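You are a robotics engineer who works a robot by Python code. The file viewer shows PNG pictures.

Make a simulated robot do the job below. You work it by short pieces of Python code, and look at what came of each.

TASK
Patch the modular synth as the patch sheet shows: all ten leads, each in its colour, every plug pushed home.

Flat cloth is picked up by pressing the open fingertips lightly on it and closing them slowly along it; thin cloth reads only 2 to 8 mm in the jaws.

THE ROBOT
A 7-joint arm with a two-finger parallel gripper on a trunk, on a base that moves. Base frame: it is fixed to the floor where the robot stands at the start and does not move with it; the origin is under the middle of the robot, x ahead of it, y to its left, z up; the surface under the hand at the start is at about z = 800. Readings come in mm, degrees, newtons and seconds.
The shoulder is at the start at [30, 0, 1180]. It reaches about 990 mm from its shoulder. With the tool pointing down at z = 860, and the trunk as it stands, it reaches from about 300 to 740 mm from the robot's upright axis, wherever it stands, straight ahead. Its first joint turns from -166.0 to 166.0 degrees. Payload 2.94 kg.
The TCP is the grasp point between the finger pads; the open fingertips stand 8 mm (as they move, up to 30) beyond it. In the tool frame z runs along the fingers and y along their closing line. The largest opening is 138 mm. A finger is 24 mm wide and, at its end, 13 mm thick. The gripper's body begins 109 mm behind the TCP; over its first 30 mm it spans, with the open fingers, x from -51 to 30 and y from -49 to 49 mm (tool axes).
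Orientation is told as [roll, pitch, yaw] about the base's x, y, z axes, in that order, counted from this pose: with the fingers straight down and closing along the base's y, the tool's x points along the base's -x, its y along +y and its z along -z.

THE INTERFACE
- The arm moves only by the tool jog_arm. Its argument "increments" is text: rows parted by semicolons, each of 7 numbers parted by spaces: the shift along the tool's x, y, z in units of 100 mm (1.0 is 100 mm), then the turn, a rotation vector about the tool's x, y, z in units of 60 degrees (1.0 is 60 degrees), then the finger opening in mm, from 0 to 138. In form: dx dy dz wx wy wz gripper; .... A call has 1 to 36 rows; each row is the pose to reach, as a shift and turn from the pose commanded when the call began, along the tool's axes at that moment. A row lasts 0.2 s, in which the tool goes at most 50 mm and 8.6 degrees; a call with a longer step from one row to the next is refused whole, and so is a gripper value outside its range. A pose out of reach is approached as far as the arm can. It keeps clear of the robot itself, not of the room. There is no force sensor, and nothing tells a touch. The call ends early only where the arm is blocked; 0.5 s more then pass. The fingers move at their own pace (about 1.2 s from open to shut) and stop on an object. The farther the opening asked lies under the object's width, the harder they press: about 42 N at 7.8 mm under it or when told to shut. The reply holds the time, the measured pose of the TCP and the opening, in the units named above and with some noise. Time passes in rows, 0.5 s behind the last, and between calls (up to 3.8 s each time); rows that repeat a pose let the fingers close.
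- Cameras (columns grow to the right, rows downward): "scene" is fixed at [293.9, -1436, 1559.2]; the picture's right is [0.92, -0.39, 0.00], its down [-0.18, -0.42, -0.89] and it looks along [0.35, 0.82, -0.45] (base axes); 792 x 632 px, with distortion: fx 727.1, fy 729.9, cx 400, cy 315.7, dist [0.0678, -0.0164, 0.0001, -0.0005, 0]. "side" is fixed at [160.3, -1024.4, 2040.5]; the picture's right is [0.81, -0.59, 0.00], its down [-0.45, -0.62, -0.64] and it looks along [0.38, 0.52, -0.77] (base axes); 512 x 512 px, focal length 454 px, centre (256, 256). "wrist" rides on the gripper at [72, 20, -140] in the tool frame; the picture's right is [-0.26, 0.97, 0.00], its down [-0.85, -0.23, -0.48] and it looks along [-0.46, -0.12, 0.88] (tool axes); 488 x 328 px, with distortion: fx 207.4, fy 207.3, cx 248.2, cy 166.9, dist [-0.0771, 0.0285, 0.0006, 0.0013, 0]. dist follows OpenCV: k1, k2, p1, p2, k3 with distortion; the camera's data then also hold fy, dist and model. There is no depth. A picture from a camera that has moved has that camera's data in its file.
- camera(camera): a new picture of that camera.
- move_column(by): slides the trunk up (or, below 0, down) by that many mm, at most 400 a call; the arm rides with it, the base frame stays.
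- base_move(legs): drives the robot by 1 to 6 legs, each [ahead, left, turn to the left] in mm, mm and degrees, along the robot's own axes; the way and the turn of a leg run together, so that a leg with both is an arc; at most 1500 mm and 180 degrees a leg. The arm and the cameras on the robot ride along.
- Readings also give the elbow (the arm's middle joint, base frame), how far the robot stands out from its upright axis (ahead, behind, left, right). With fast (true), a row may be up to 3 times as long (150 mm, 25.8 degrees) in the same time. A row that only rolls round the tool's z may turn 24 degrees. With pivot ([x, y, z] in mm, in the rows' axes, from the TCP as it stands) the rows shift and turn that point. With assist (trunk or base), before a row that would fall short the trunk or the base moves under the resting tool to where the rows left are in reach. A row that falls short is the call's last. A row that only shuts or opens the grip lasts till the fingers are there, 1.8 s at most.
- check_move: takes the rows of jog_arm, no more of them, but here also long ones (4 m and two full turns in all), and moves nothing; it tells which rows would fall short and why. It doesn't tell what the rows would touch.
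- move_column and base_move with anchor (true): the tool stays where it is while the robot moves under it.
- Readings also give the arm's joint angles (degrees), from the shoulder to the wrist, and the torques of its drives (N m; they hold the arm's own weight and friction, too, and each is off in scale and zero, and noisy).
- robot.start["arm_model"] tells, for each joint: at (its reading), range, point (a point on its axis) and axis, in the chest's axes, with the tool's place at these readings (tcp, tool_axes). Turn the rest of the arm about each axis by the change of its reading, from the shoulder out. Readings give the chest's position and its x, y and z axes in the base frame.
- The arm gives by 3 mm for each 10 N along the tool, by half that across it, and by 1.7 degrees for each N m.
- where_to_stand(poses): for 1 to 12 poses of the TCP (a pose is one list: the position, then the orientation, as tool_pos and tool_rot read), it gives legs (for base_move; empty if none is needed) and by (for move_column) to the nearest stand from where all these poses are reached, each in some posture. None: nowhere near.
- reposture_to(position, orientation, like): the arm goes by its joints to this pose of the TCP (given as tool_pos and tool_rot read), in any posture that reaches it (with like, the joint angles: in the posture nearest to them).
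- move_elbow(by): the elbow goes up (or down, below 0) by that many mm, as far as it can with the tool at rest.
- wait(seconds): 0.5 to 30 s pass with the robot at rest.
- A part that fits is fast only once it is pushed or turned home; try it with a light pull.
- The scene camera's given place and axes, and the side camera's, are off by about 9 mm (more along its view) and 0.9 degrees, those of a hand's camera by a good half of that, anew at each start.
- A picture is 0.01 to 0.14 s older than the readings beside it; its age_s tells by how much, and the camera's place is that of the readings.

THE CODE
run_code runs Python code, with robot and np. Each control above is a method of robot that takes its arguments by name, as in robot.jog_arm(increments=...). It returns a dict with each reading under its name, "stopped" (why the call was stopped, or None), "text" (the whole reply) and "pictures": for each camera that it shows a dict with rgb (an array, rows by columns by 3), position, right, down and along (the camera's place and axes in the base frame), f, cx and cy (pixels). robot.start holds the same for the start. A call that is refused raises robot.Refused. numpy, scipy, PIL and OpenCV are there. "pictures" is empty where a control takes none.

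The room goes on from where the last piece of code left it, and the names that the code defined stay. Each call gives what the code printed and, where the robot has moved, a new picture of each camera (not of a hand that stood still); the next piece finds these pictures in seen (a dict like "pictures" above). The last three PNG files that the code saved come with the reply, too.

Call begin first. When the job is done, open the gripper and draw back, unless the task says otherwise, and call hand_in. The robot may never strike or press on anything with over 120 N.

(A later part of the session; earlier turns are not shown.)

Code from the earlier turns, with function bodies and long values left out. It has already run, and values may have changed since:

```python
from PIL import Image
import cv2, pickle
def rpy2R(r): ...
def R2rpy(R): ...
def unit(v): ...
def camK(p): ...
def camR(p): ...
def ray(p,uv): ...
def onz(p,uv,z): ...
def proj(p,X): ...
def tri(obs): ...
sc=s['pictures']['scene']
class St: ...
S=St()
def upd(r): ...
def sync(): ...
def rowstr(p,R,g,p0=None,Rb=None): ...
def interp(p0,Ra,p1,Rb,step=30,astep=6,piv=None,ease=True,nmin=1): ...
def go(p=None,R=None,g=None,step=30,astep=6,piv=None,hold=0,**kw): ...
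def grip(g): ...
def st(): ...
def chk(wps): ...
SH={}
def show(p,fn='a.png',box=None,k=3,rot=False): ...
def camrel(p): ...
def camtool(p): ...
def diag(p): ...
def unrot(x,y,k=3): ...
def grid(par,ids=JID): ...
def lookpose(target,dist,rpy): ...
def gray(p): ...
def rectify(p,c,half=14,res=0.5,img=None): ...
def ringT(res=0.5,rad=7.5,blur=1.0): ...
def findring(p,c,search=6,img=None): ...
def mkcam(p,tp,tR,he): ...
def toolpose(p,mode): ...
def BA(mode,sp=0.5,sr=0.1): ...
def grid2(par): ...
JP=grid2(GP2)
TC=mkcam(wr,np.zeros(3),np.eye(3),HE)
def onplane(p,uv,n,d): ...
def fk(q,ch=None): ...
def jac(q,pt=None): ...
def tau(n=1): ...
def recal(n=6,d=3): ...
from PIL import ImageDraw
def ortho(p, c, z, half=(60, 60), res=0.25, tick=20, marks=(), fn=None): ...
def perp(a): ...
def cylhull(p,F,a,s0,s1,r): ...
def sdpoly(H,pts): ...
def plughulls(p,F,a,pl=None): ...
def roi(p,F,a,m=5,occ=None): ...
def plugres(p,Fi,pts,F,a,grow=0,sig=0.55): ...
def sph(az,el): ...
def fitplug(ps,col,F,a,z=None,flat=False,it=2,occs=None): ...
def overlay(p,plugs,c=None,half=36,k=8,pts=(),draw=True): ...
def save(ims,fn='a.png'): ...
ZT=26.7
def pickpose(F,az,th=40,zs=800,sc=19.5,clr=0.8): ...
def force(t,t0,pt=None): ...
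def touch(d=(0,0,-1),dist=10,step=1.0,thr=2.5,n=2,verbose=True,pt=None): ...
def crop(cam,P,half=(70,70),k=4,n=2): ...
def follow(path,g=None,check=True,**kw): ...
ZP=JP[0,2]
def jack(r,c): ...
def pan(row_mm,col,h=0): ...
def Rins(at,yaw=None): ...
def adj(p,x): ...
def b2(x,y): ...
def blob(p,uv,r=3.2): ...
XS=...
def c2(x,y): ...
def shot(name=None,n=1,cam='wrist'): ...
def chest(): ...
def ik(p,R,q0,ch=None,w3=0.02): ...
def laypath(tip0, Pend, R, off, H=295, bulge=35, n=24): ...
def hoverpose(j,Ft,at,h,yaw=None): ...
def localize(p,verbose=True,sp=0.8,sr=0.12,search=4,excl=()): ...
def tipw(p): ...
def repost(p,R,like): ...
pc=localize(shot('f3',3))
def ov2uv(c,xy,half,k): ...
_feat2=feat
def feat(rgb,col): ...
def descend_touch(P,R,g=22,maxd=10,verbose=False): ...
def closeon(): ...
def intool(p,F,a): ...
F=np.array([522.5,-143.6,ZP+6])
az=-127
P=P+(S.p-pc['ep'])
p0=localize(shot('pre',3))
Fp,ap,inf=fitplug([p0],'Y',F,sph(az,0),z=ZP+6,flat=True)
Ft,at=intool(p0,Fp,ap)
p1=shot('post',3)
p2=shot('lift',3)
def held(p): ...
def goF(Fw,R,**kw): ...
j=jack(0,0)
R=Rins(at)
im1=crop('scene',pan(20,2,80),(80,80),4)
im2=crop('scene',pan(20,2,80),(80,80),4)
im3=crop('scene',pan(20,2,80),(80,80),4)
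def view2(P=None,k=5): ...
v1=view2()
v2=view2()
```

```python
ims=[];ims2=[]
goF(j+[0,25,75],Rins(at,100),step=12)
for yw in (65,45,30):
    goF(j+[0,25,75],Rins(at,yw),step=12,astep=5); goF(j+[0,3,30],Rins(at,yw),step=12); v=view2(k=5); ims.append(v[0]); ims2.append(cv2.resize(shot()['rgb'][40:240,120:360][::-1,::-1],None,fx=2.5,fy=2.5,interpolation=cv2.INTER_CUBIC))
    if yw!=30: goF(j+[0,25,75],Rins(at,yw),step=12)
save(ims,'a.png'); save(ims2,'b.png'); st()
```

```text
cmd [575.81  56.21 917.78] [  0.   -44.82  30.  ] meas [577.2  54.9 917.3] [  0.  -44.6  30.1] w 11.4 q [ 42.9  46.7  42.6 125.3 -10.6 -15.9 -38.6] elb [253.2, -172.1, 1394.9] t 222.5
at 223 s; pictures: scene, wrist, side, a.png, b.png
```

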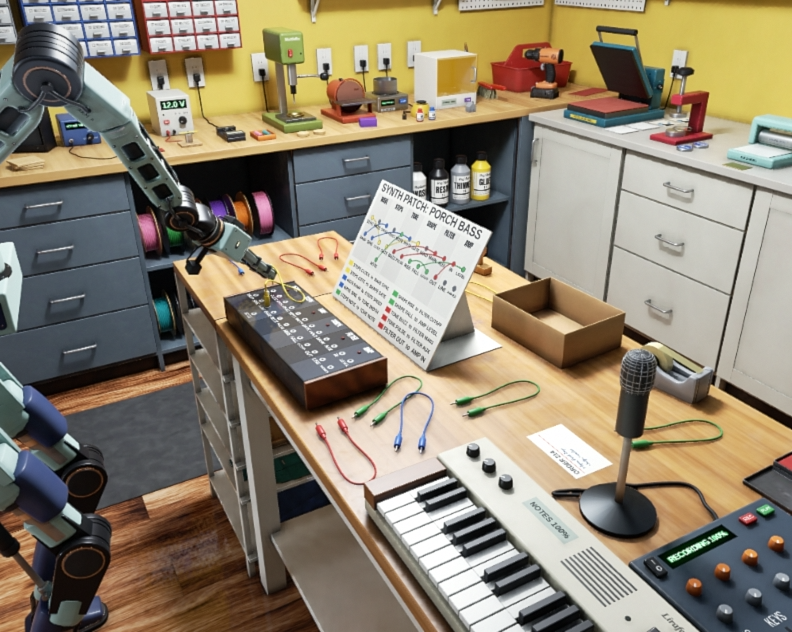

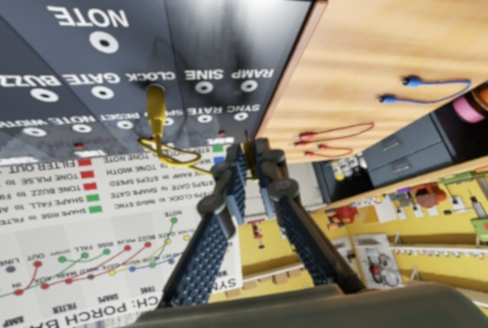

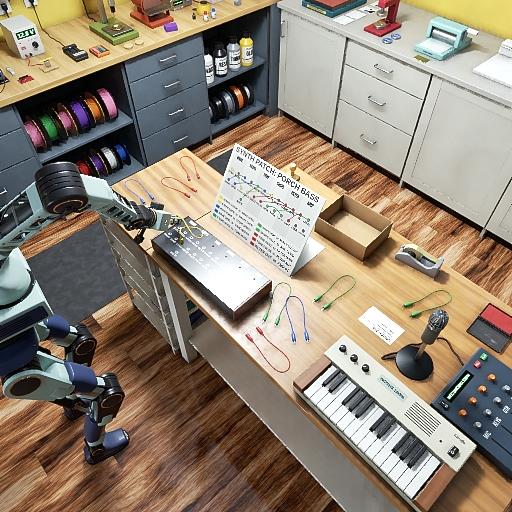

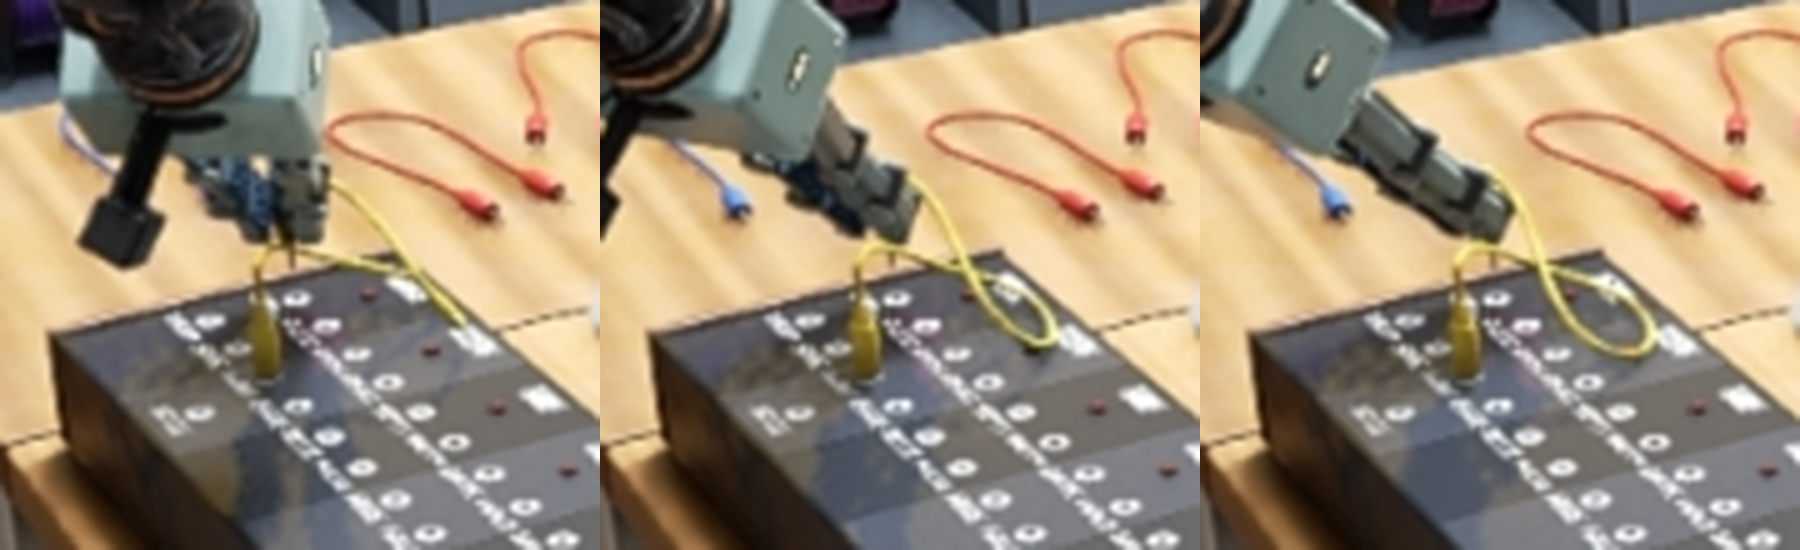

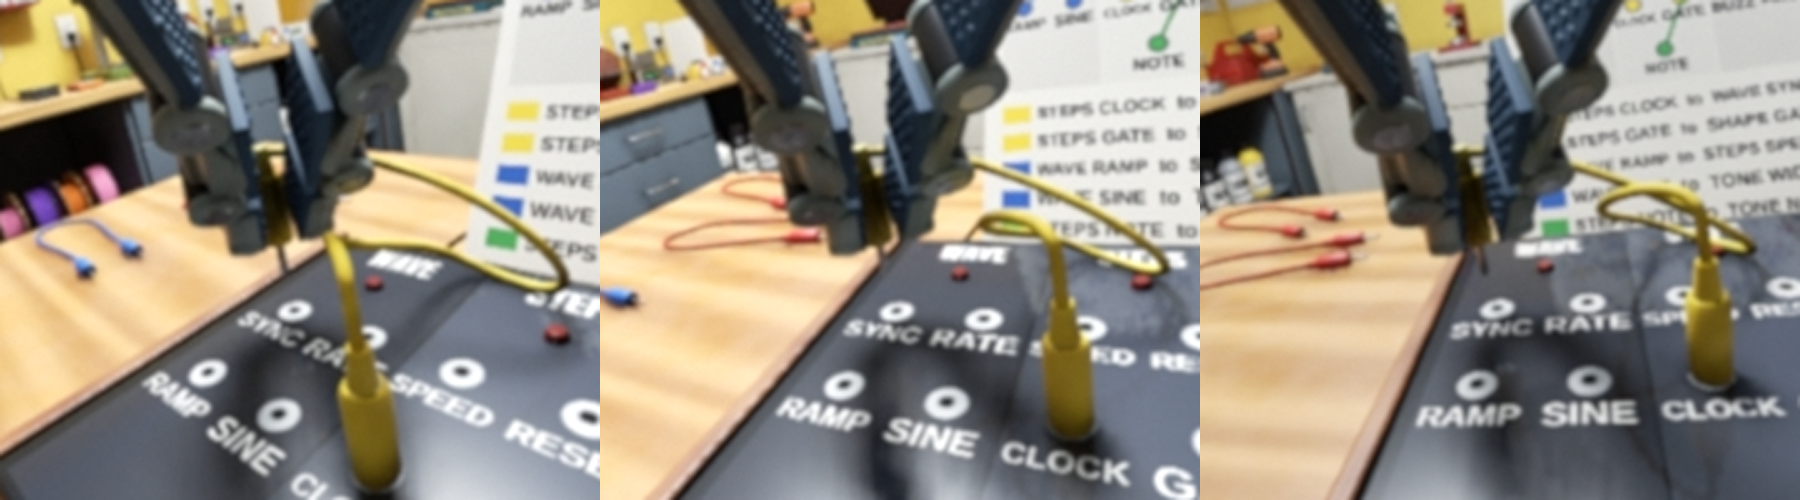

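```python
dn=np.array([0,0,-1.])
def center(j,hs=(7,3,3),bias=(0,0,0)):
    for h in hs:
        p=localize(shot('hv',2),False); e=j+np.array(bias)+[0,0,h]-tipw(p)
        if np.linalg.norm(e)>0.15: go(S.p+e,step=5)
    p=localize(shot('hv',3)); print('tip-j',tipw(p)-j,'axis',p['eR']@at); return p
def pinview(p,j):
    return [overlay(p,held(p),c=proj(p,j+[0,0,5]),half=22,k=10,pts=JP),overlay(p,held(p),c=proj(p,j+[0,0,5]),half=22,k=10,draw=False),overlay(shot(None,6,'scene'),held(p),c=proj(adj(sc,XS),j+[0,0,10]),half=14,k=15,pts=JP,draw=False)]
def push(j,fmax=13,verbose=True):
    p0=S.p.copy(); go(p0+[0,0,-1]); t0=tau(3); k=1; hist=[]
    while k<32:
        k+=1.5; go(p0+[0,0,-k]); t=tau(2); Fv=force(t,t0,S.p+S.R@Ft)
        q=localize(shot(None,1),False); d=tipw(q)-j; hist.append((k,d,Fv))
        if verbose: print('%.1f'%k,'tip',d,'F',Fv)
        if d[2]>-4 and Fv[2]>4.5:
            print('MISSED'); go(p0); return False
        if Fv[2]>fmax: break
    ok=d[2]<-12.3 and abs(hist[-1][1][2]-hist[-3][1][2])<0.5
    print('home' if ok else 'NOT HOME?',d,Fv,'w',S.w)
    go(S.p+[0,0,Fv[2]*0.45])
    return ok
def release(j,g=21,back=(25,50),up=40):
    grip(g); go(S.p-S.R[:,2]*back[0]+[0,0,3],step=8); p=localize(shot('in1',3),False)
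    go(S.p-S.R[:,2]*back[1]+[0,0,up],step=15)
    return [overlay(p,[(j,dn)],half=30,k=7),overlay(p,[(j,dn)],half=30,k=7,draw=False)]
goF(j+[0,10,50],Rins(at,48),step=12,astep=5); goF(j+[0,0,25],Rins(at,48),step=8)
p=center(j); save(pinview(p,j),'a.png')
ok=push(j)
if ok: save(release(j)+view2(k=4),'b.png')
```

```text
loc 8 rings [ 0.01 -0.95 -0.41  0.07 -0.03 -0.02] rms px 0.16
tip-j [-0.23  0.35  3.35] axis [ 0.  0. -1.]
2.5 tip [-0.17  0.31  1.35] F [ 0.31 -0.08 -0.28]
4.0 tip [-0.14 -0.17 -0.68] F [-0.11 -0.39  0.33]
5.5 tip [-0.1  -0.08 -0.94] F [-1.7  -2.81  1.88]
7.0 tip [-0.09 -0.08 -2.57] F [-1.6  -1.55  1.19]
8.5 tip [-0.18 -0.15 -4.79] F [ 0.06 -0.59  1.99]
10.0 tip [-0.22 -0.13 -5.85] F [-0.31 -1.65  2.41]
11.5 tip [-0.24 -0.11 -6.48] F [-0.43 -1.93  3.45]
13.0 tip [-0.21 -0.11 -7.26] F [-0.75 -2.29  5.57]
14.5 tip [-0.18 -0.11 -7.87] F [-0.45 -2.03  6.33]
16.0 tip [ -0.21  -0.09 -10.17] F [-0.23 -2.13  5.84]
17.5 tip [ -0.19  -0.11 -11.51] F [-0.42 -2.14  5.94]
19.0 tip [ -0.2   -0.09 -12.46] F [ 0.31 -1.67  5.36]
20.5 tip [ -0.08  -0.06 -12.43] F [-0.66 -2.11  9.59]
22.0 tip [ -0.04  -0.06 -12.48] F [-1.57 -2.38 12.85]
23.5 tip [ -0.01  -0.02 -12.49] F [-1.3  -1.82 15.34]
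home [ -0.01  -0.02 -12.49] [-1.3  -1.82 15.34] w 11.4
at 246 s; pictures: scene, wrist, side, a.png, b.png
```

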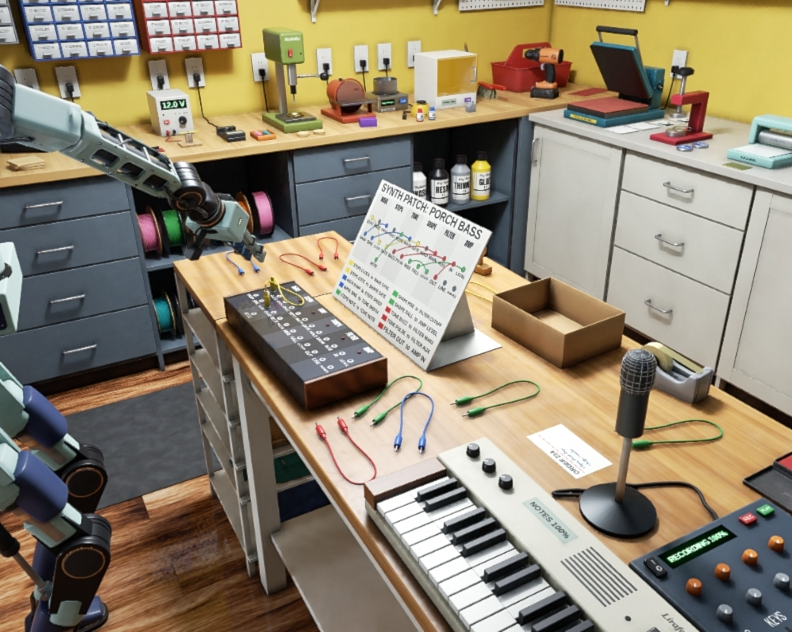

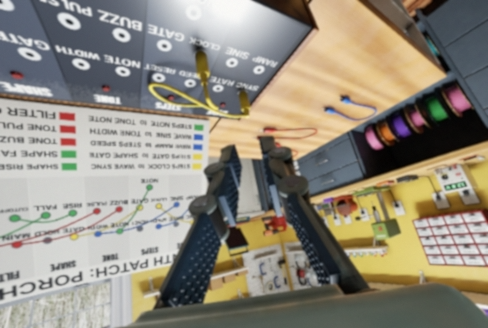

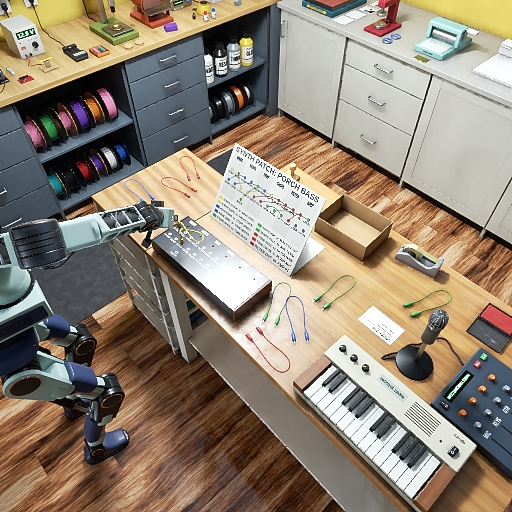

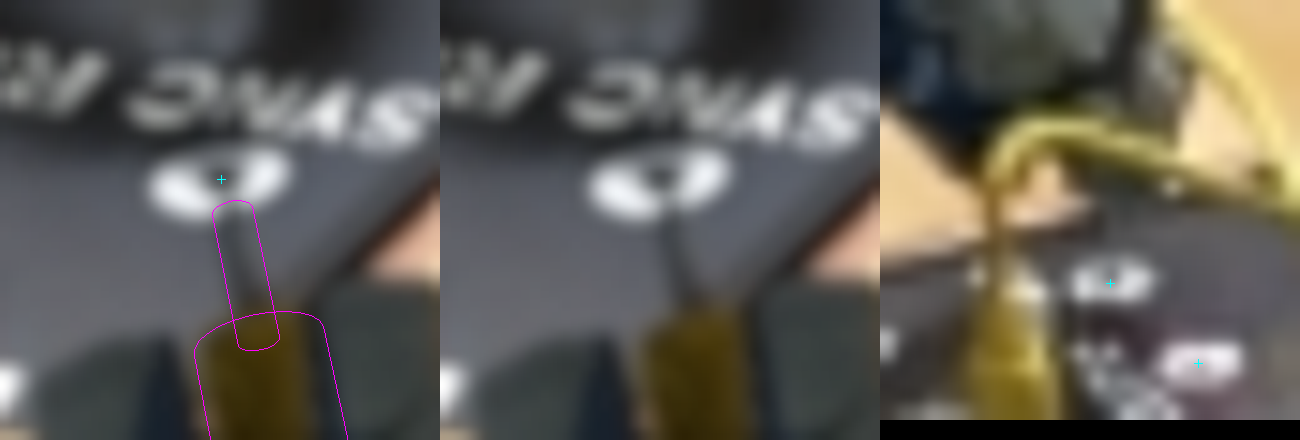

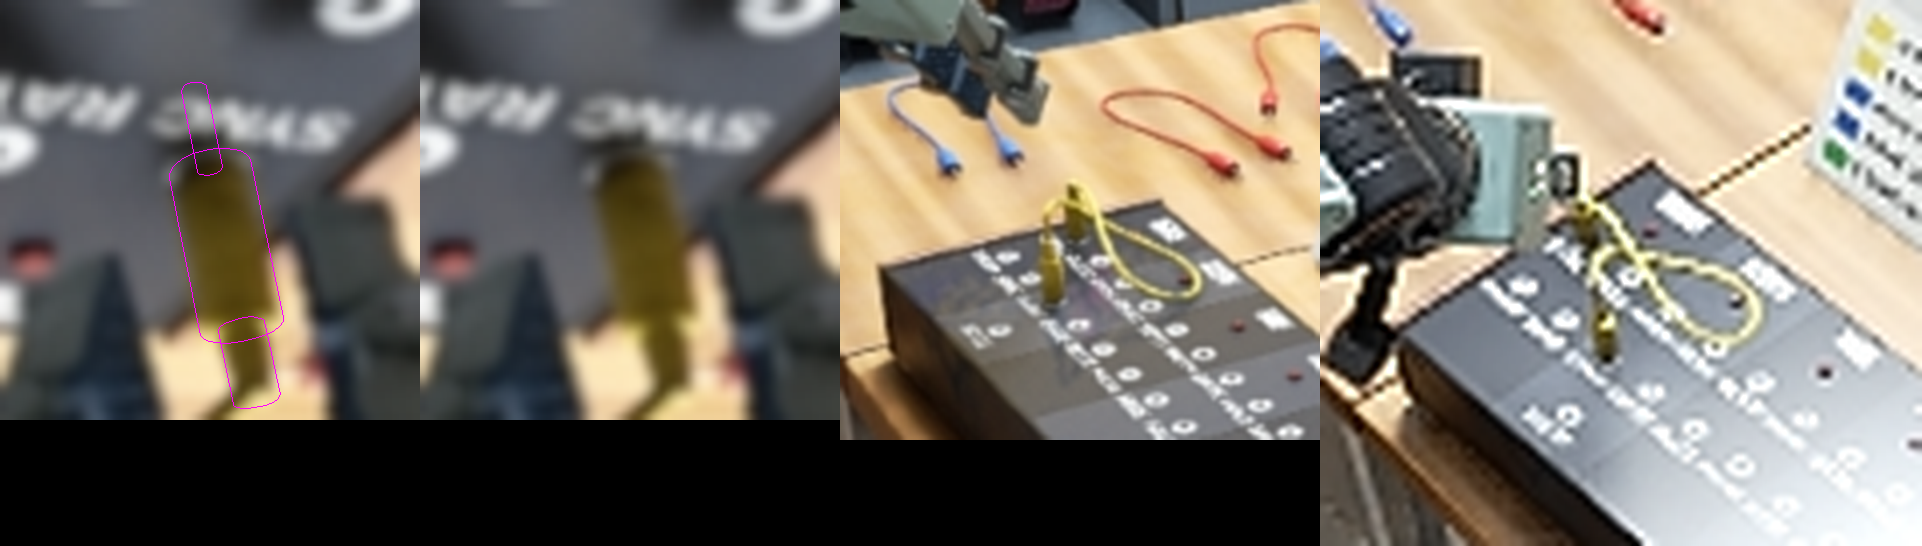

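```python
go([545,60,975],[0,-40,0],g=70); go([575,55,945],[0,-62,-10],step=15); p=localize(shot('v1',5)); st()
save([overlay(p,[(jack(0,0),dn),(jack(1,2),dn)],c=proj(p,(jack(0,0)+jack(1,2))/2+[0,0,18]),half=70,k=6,draw=d) for d in (True,False)],'a.png')
go([560,20,1000],[0,-20,9]); go([600,0,985],[0,12,9],g=120); p=localize(shot('v2',3)); ortho(p,(600,0),ZP,(80,110),0.25,20,fn='b.png');
```

```text
loc 4 rings [-0.62 -0.32 -0.13  0.02 -0.04  0.03] rms px 0.09
cmd [575.  55. 945.] [ -0. -62. -10.] meas [574.4  54.9 943.9] [ -0.  -62.   -9.8] w 70.1 q [  3.3  43.   21.7 134.9  29.7 -64.6 -16.7] elb [299.7, -3.1, 1406.7] t 249.7
loc 9 rings [ 0.59 -0.23 -0.74 -0.05 -0.04 -0.02] rms px 0.04
at 254 s; pictures: scene, wrist, side, a.png, b.png
```

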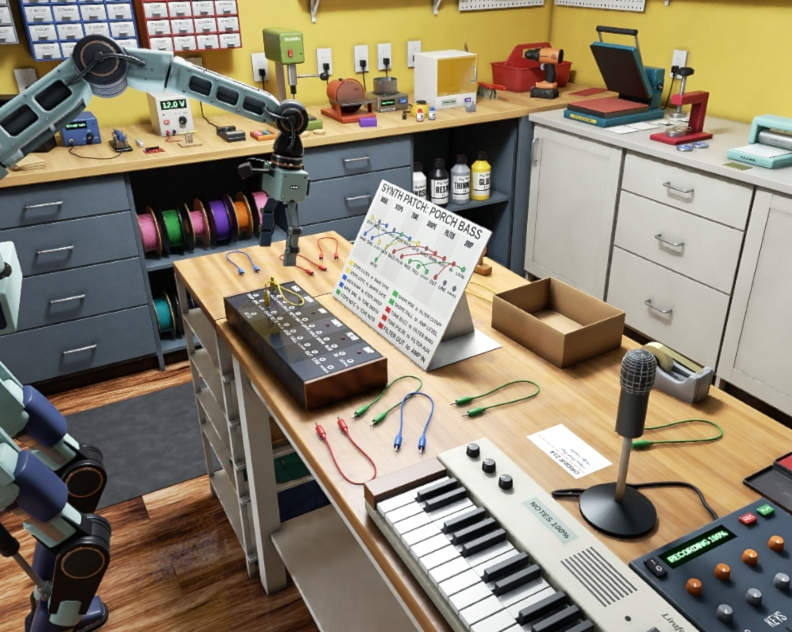

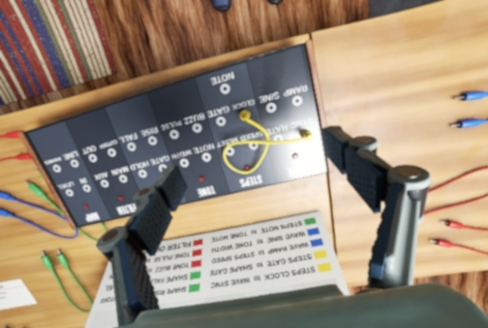

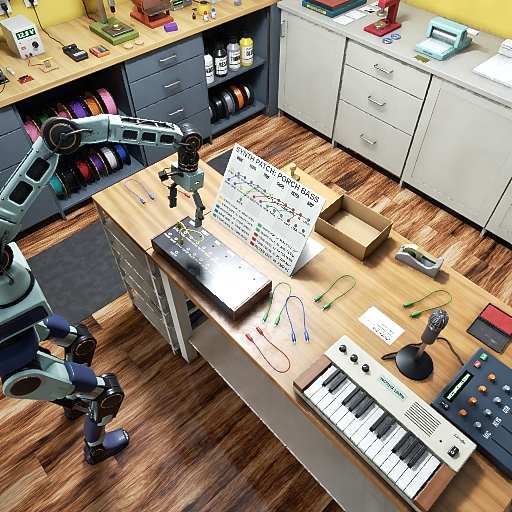

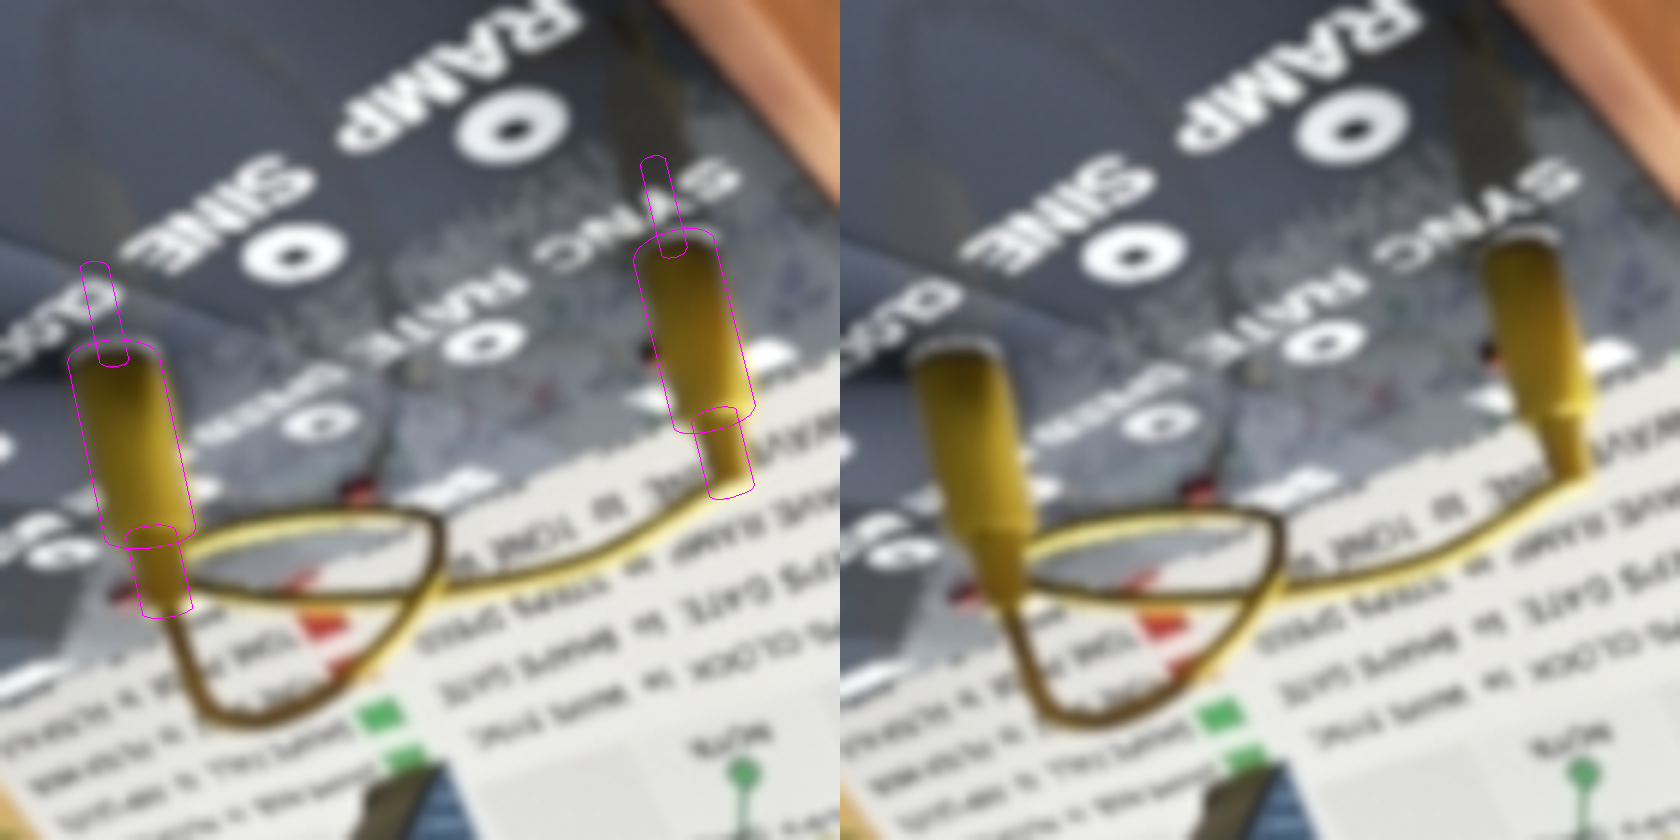

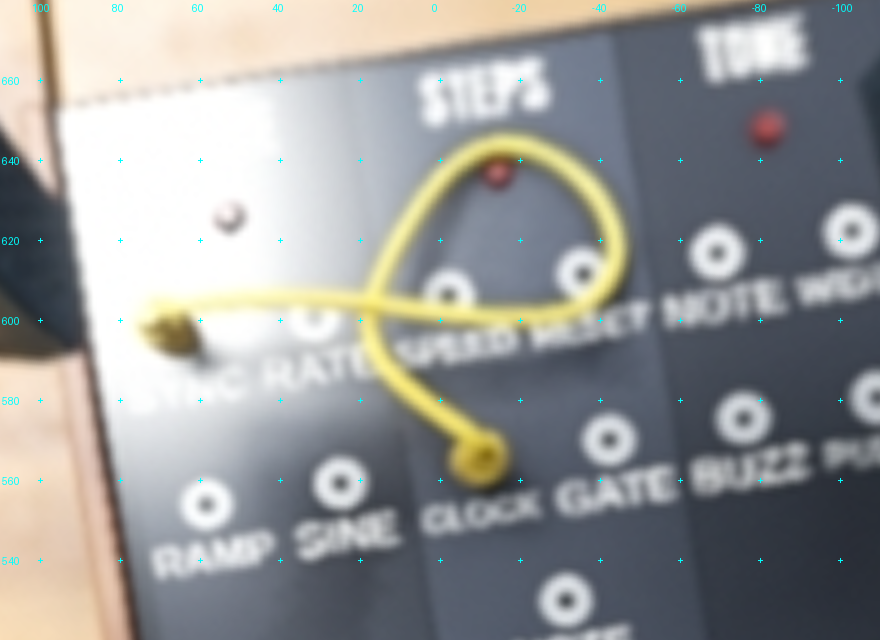

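```python
h=SH['h']
print('shelf floor',onz(h,[(104,262),(113,128),(92,110)],0))
print('cab floor',onz(h,[(112,112),(165,98),(250,77),(350,52),(435,20)],0))
print('mat',onz(h,[(185,113),(487,38)],0))
print('table',onz(h,[(192,125),(487,58),(195,195)],800), onz(SH['L0'],[unrot(393,214),unrot(905,148),unrot(343,980),unrot(1265,800),unrot(845,75)],800))
def pl(P,R): return [float(x) for x in np.r_[P,R2rpy(R)]]
P,R=pickpose((571,315),-90); print(robot.where_to_stand(poses=[pl(P,R),pl(P+[0,0,100],R)])['text'])
save([crop('scene',(1110,-20,805),(50,40),8),crop('side',(1110,-20,805),(50,40),8)])
```

```text
shelf floor [[-469.06  293.37    0.  ]
 [-591.22 1136.06    0.  ]
 [-828.9  1335.75    0.  ]]
cab floor [[-633.46 1276.59    0.  ]
 [-209.11 1301.34    0.  ]
 [ 377.43 1336.3     0.  ]
 [ 991.76 1395.42    0.  ]
 [1497.58 1523.69    0.  ]]
mat [[ -49.35 1147.1     0.  ]
 [1661.79 1311.88    0.  ]]
table [[419.52 487.61 800.  ]
 [728.62 513.39 800.  ]
 [427.37 404.   800.  ]] [[ 888.48  538.76  800.  ]
 [ 930.56  145.59  800.  ]
 [ 435.41  487.09  800.  ]
 [ 461.74   93.84  800.  ]
 [1040.4   172.08  800.  ]]
legs: [[150.0, 150.0, 0.0]]
by: -100.0
at 254 s; pictures: scene, wrist, side, a.png
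```

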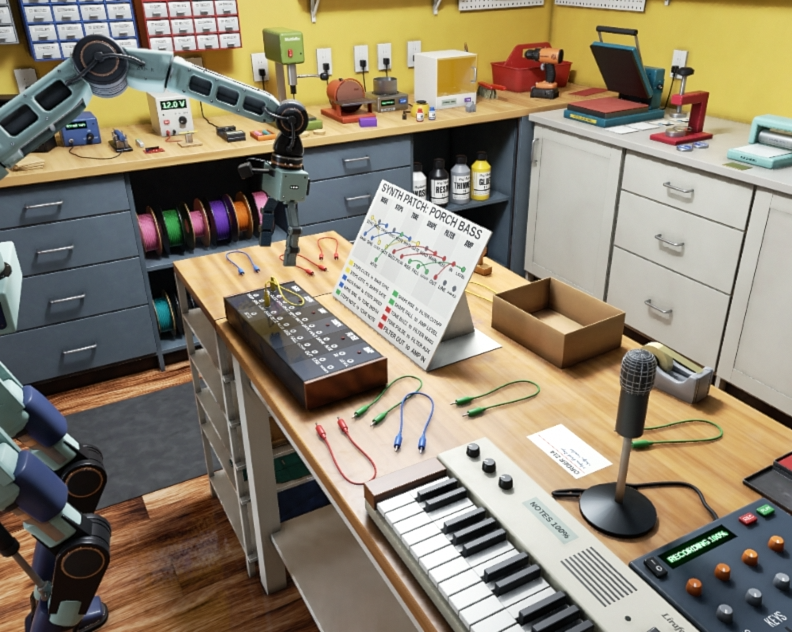

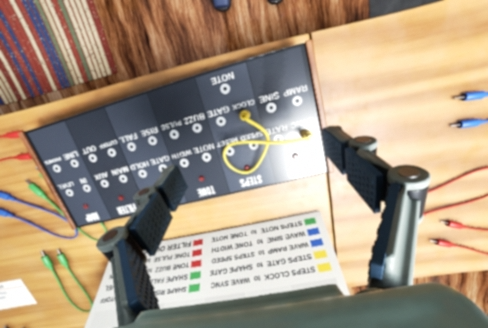

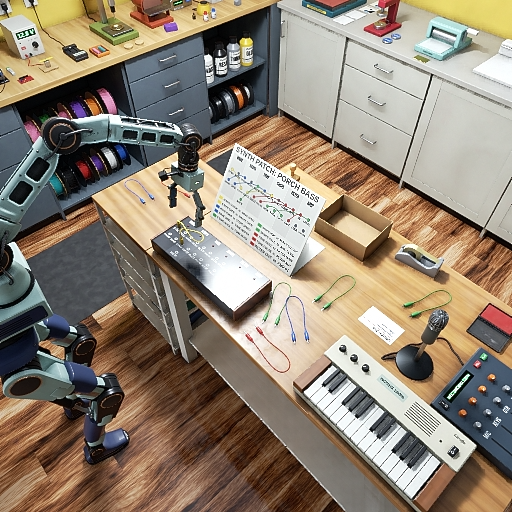

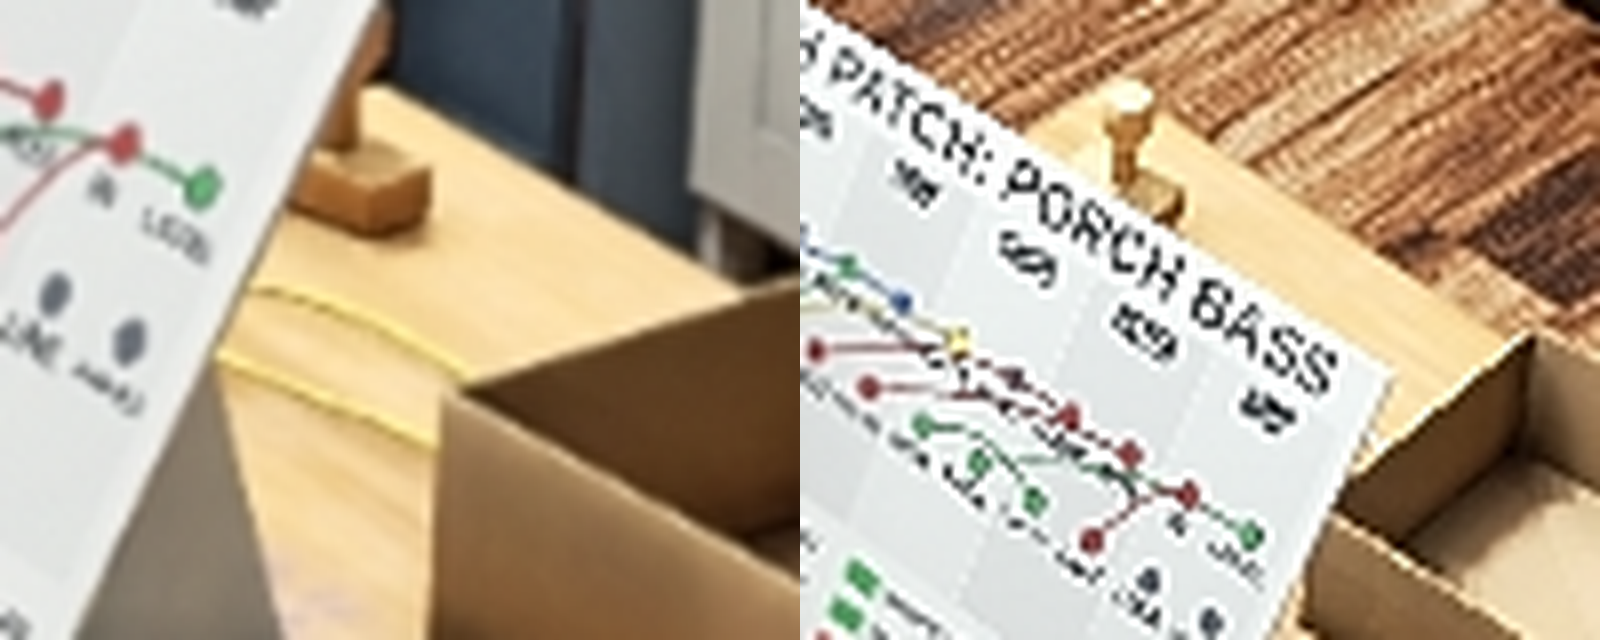

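```python
def bpose(): return np.array(S.r['robot x, y, heading'],float)
def base_to(x,y,h=0,rc=True):
    b=bpose(); c,s_=np.cos(np.radians(b[2])),np.sin(np.radians(b[2])); d=np.array([x-b[0],y-b[1]])
    r=robot.base_move(legs=[[float(c*d[0]+s_*d[1]),float(-s_*d[0]+c*d[1]),float(h-b[2])]]); upd(r); sync()
    print('base',bpose(),r['stopped'],'out',r['stands out'])
    if r['stopped']: print(r['text']); raise RuntimeError('base stopped')
    if rc: recal()
go([520,0,1080],[0,0,9],g=60)
base_to(80,180)
go([600,30,980],[0,0,9]); p=localize(shot('v',2),search=8)
go([600,330,900],[0,15,90]); p=shot('b1',3); st()
F,a,inf=fitplug([p],'b',(571,315,806),sph(-90,0),z=806,flat=True); print(F,inf)
ortho(p,(590,380),806,(70,110),0.25,20,marks=[F],fn='a.png');
```

```text
base [ 78.  184.7   0.1] None out [575.0, 283.0, 283.0, 283.0]
recal [-0.97 -0.89  0.7 ] [ 0.12  0.08 -0.04]
loc 11 rings [ 0.61 -0.63 -0.47  0.08 -0.01  0.01] rms px 0.06
cmd [600. 330. 900.] [ 0. 15. 90.] meas [601.3 328.9 899.4] [ 0.  15.  89.8] w 59.2 q [-39.4  46.7 -21.8  93.3   2.5  48.3 -68.5] elb [334.1, 354.0, 1389.1] t 265.1
[569.91 314.45 806.  ] {'rms': 0.173, 'grow': -0.19, 'az': -87.1, 'el': 0.0}
at 265 s; pictures: scene, wrist, side, a.png
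```

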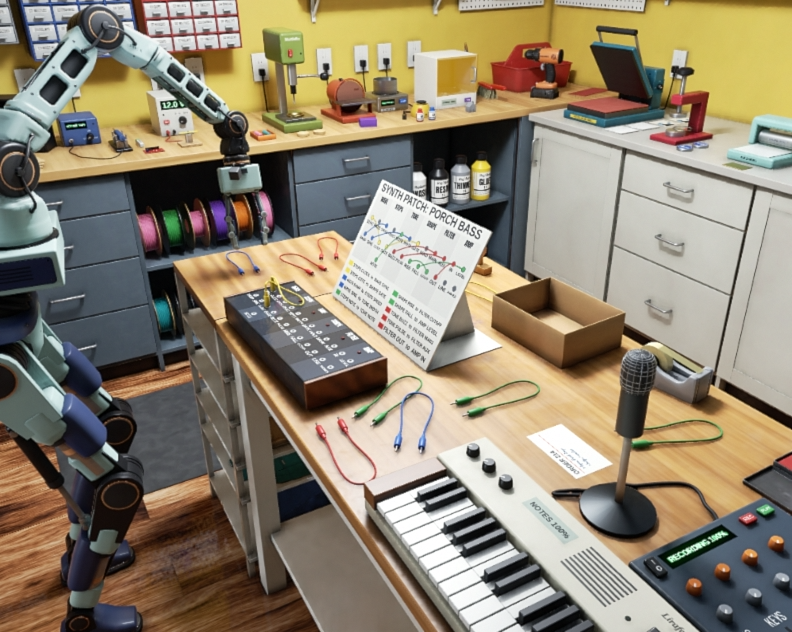

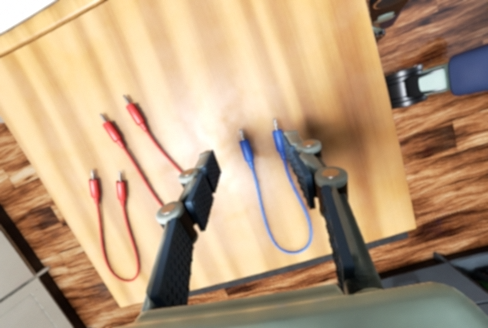

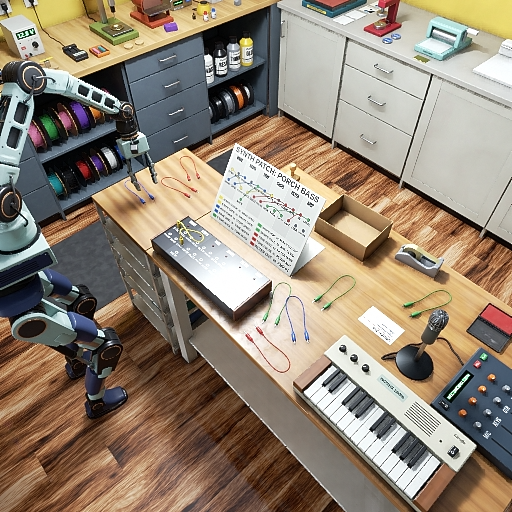

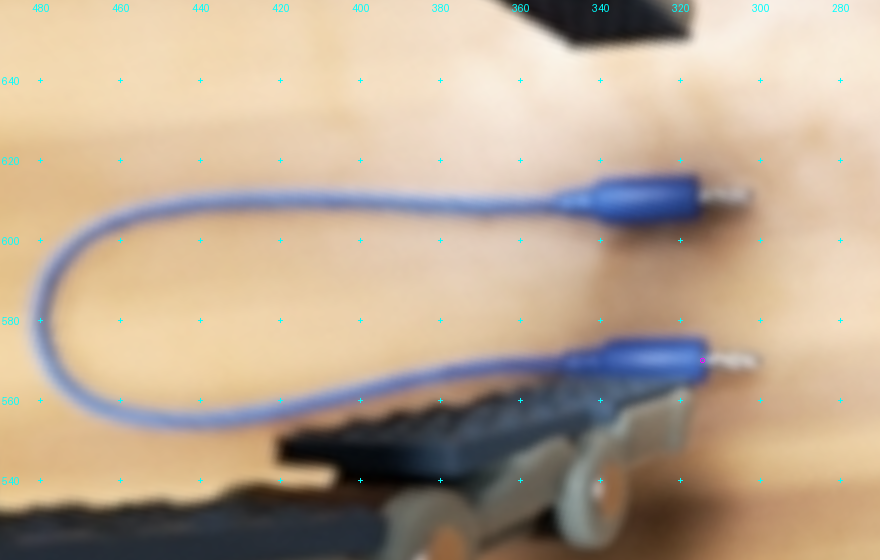

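```python
def pick(F,az,col,zs=800,th=45,sc=20.5,loc=False,pre=70,fn='a.png',g=30):
    global Ft,at
    F=np.array([F[0],F[1],zs+6.]); L=(lambda p:localize(p,False)) if loc else (lambda p:p)
    P,R=pickpose(F,az,th,zs,sc)
    go(P+[0,0,pre],R,g=g); go(P+[0,0,18],step=15)
    p=L(shot('h',2)); F1,a1,inf=fitplug([p],col,F,sph(az,0),z=zs+6,flat=True); print('hover fit',F1,inf)
    if np.linalg.norm(F1-F)>6 or abs((inf['az']-az+180)%360-180)>10:
        save([overlay(p,[(F1,a1)],half=50,k=6)],fn); raise RuntimeError('hover fit differs')
    F=F1; az=inf['az']; P,R=pickpose(F,az,th,zs,sc); P=P+np.r_[(S.p-p['ep'])[:2],0.5]
    ok=descend_touch(P,R)
    p0=L(shot('pre',3)); Fp,ap,inf=fitplug([p0],col,F,sph(az,0),z=zs+6,flat=True); print('pre fit',Fp,inf)
    Ft,at=intool(p0,Fp,ap); Ft[1]=0.4
    n=np.array([at[2],0,-at[0]]); off=(Ft-np.array([-12,0,ZT]))@n; print('offset from corner',round(off,2))
    if ok:
        # slide along the camera ray toward the value that the touch implies
        r=unit(Ft-TC['position']); y=Ft[1]; Ft=Ft+r*(0.6*(4.4-off)/(r@n)); Ft[1]=y
    closeon(); p1=shot('post',3)
    go(S.p+[0,0,30],step=10); p2=shot('lift',3); print('Ft',Ft,'w',S.w)
    save([overlay(p0,[(Fp,ap)],half=26,k=8),overlay(p1,held(p1),half=26,k=8),overlay(p2,held(p2),half=26,k=8)],fn)
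pick((570,314),-88,'b')
```

```text
hover fit [570.2  314.44 806.  ] {'rms': 0.154, 'grow': 0.17, 'az': -89.7, 'el': 0.0}
touch True 5.4 z-P 0.6
pre fit [570.32 314.89 806.  ] {'rms': 0.177, 'grow': 0.42, 'az': -89.4, 'el': 0.0}
in tool [ 4.68  0.25 37.86] [0.71 0.   0.71] theta 44.9 raw [ 4.68 -1.01 37.86] [ 0.71 -0.01  0.71]
offset from corner 3.94
width 11.4
Ft [ 4.79  0.4  37.58] w 11.4
at 279 s; pictures: scene, wrist, side, a.png
```

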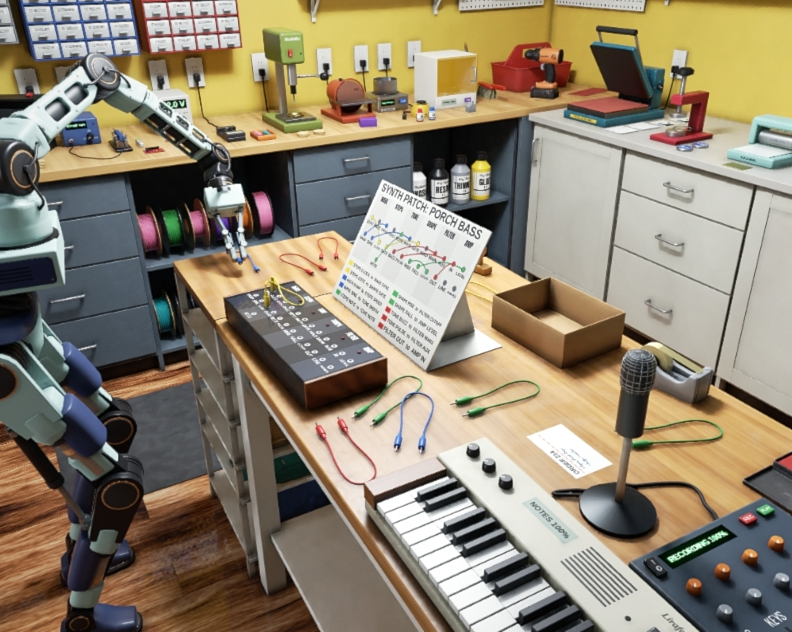

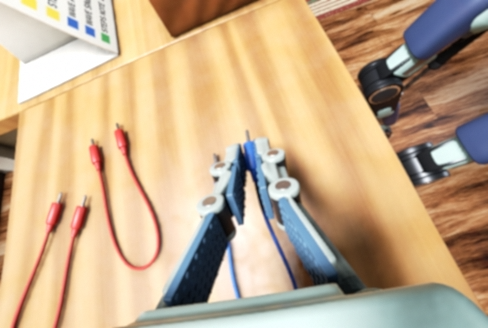

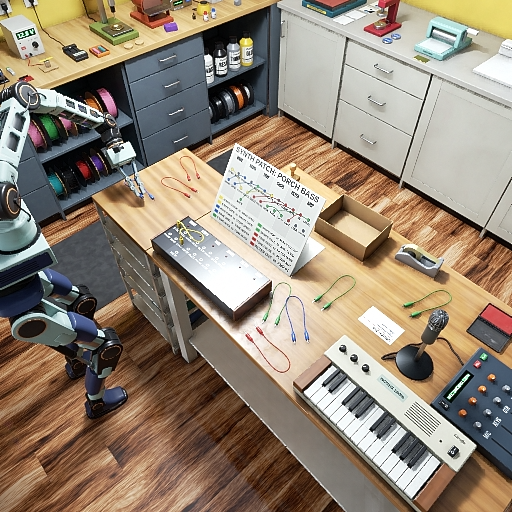

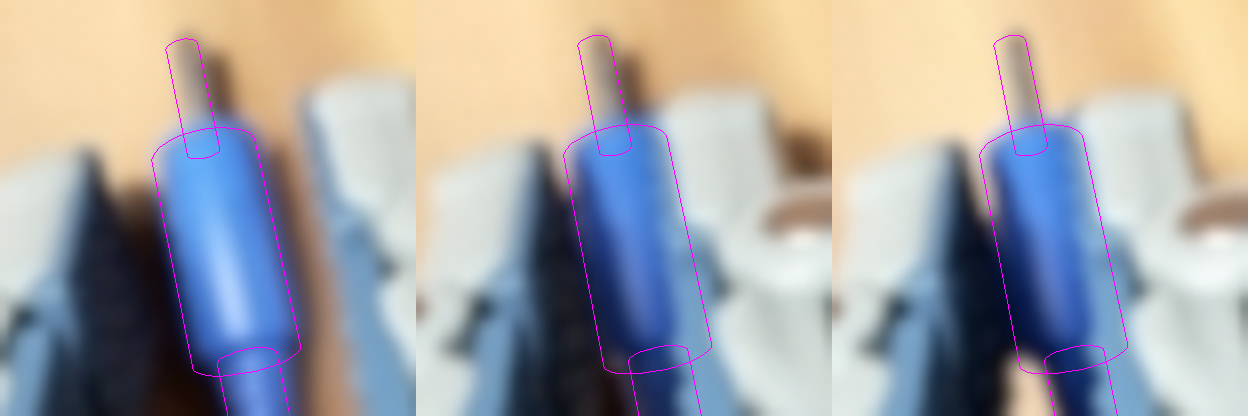

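```python
def colpix(p,col,box):
    x0,y0,x1,y1=[int(v) for v in box]; x0=max(x0,0); y0=max(y0,0)
    return feat(p['rgb'][y0:y1,x0:x1],col),(x0,y0)
go([570,370,1000],[0,20,90],step=15,astep=4)
go([560,350,1200],[0,-10,70],step=15,astep=4)
go([500,100,1225],[0,-10,45],step=12,astep=4)
go([520,-215,1215],[0,-10,45],step=12,hold=4); upd(robot.wait(seconds=2)); st()
a=shot('hs',2,'scene'); b=shot('hd',2,'side')
def pview(p,P,half=(60,110),k=4,grid=None):
    c=proj(p,P); x0,y0=int(c[0])-half[0],int(c[1])-half[1]
    im=Image.fromarray(p['rgb']).crop((x0,y0,x0+2*half[0],y0+2*half[1])).resize((2*half[0]*k,2*half[1]*k),Image.LANCZOS); d=ImageDraw.Draw(im)
    for u in range((x0//10+1)*10,x0+2*half[0],10): d.line([(u-x0+.5)*k,0,(u-x0+.5)*k,6],fill='cyan'); d.text(((u-x0)*k-8,8),str(u),fill='cyan')
    for v in range((y0//10+1)*10,y0+2*half[1],10): d.line([0,(v-y0+.5)*k,6,(v-y0+.5)*k],fill='cyan'); d.text((8,(v-y0)*k-3),str(v),fill='cyan')
    return np.array(im)
save([pview(a,[550,-190,1040]),pview(b,[550,-190,1040],(50,70),6)])
```

```text
cmd [ 520. -215. 1215.] [  0. -10.  45.] meas [ 518.9 -214.4 1214.5] [  0.  -10.1  45. ] w 11.4 q [  24.8   38.5  -47.8   58.4   37.1   96.2 -108.1] elb [317.4, 57.9, 1433.3] t 298.5
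at 298 s; pictures: scene, wrist, side, a.png
```

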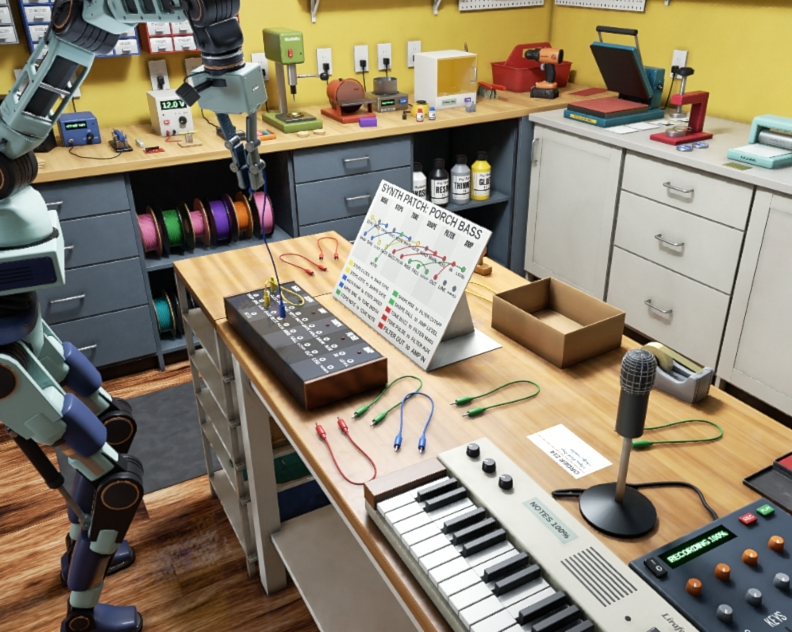

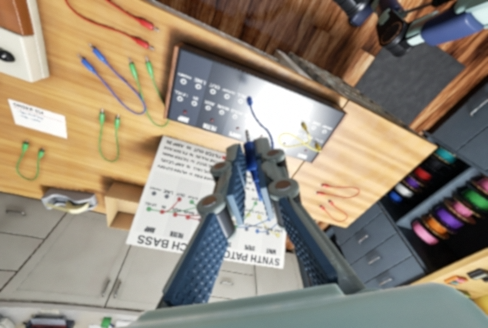

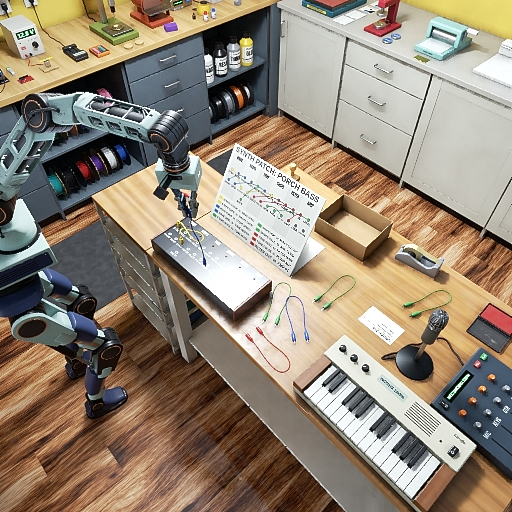

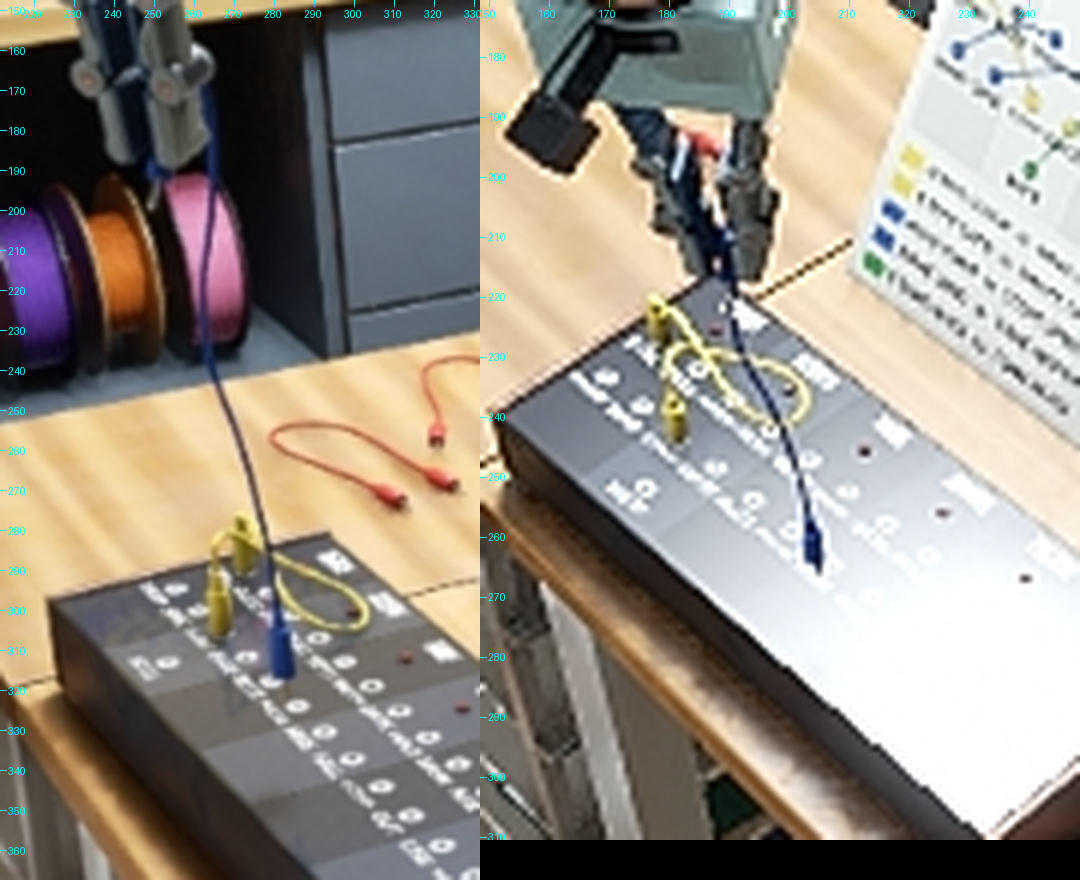

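```python
tip,e=tri([(a,(282.3,322)),(b,(205.3,266.5)),(shot(),(249,96))]); print(tip,e,tip-S.p)
def smooth(wps,step=12,astep=3):
    # waypoints are (plug face position, R); straight pieces
    path=[]; p,R=S.p,S.R
    for Fw,R1 in wps:
        R1=np.array(R1,float); R1=rpy2R(R1) if R1.shape==(3,) else R1
        p1=np.array(Fw,float)-R1@Ft; path+=interp(p,R,p1,R1,step,astep,piv=Ft); p,R=p1,R1
    return path
def curF(): return S.p+S.R@Ft
off=tip-curF(); print(off)
j=jack(1,0); yw=45; Q=pan(15,7.0)
A=Q-off
follow(smooth([([A[0],A[1],curF()[2]],S.R)],step=6)+[]); go(hold=3)
wps=[(A,S.R),(pan(25,4.6,245),[0,-20,yw]),(pan(30,2.2,170),[0,-35,yw]),(pan(38,0.3,100),Rins(at,yw)),(j+[0,0,60],Rins(at,yw)),(j+[0,0,26],Rins(at,yw))]
follow(smooth(wps)); st()
save(view2(pan(20,3.5,30),6))
```

```text
[ 561.3  -173.24  896.42] [[0.4, 0.1], [-0.8, 0.1], [-0.6, 0.4]] [  41.3    41.76 -318.58]
[  40.31   40.2  -280.74]
cmd [538.05  41.93 913.32] [ -0.  -44.9  45. ] meas [538.2  42.4 911.7] [ -0.4 -44.8  45.1] w 11.4 q [  19.2   42.9  -27.9  121.6   84.4   63.6 -157.3] elb [355.6, 76.8, 1410.4] t 311.4
at 312 s; pictures: scene, wrist, side, a.png
```

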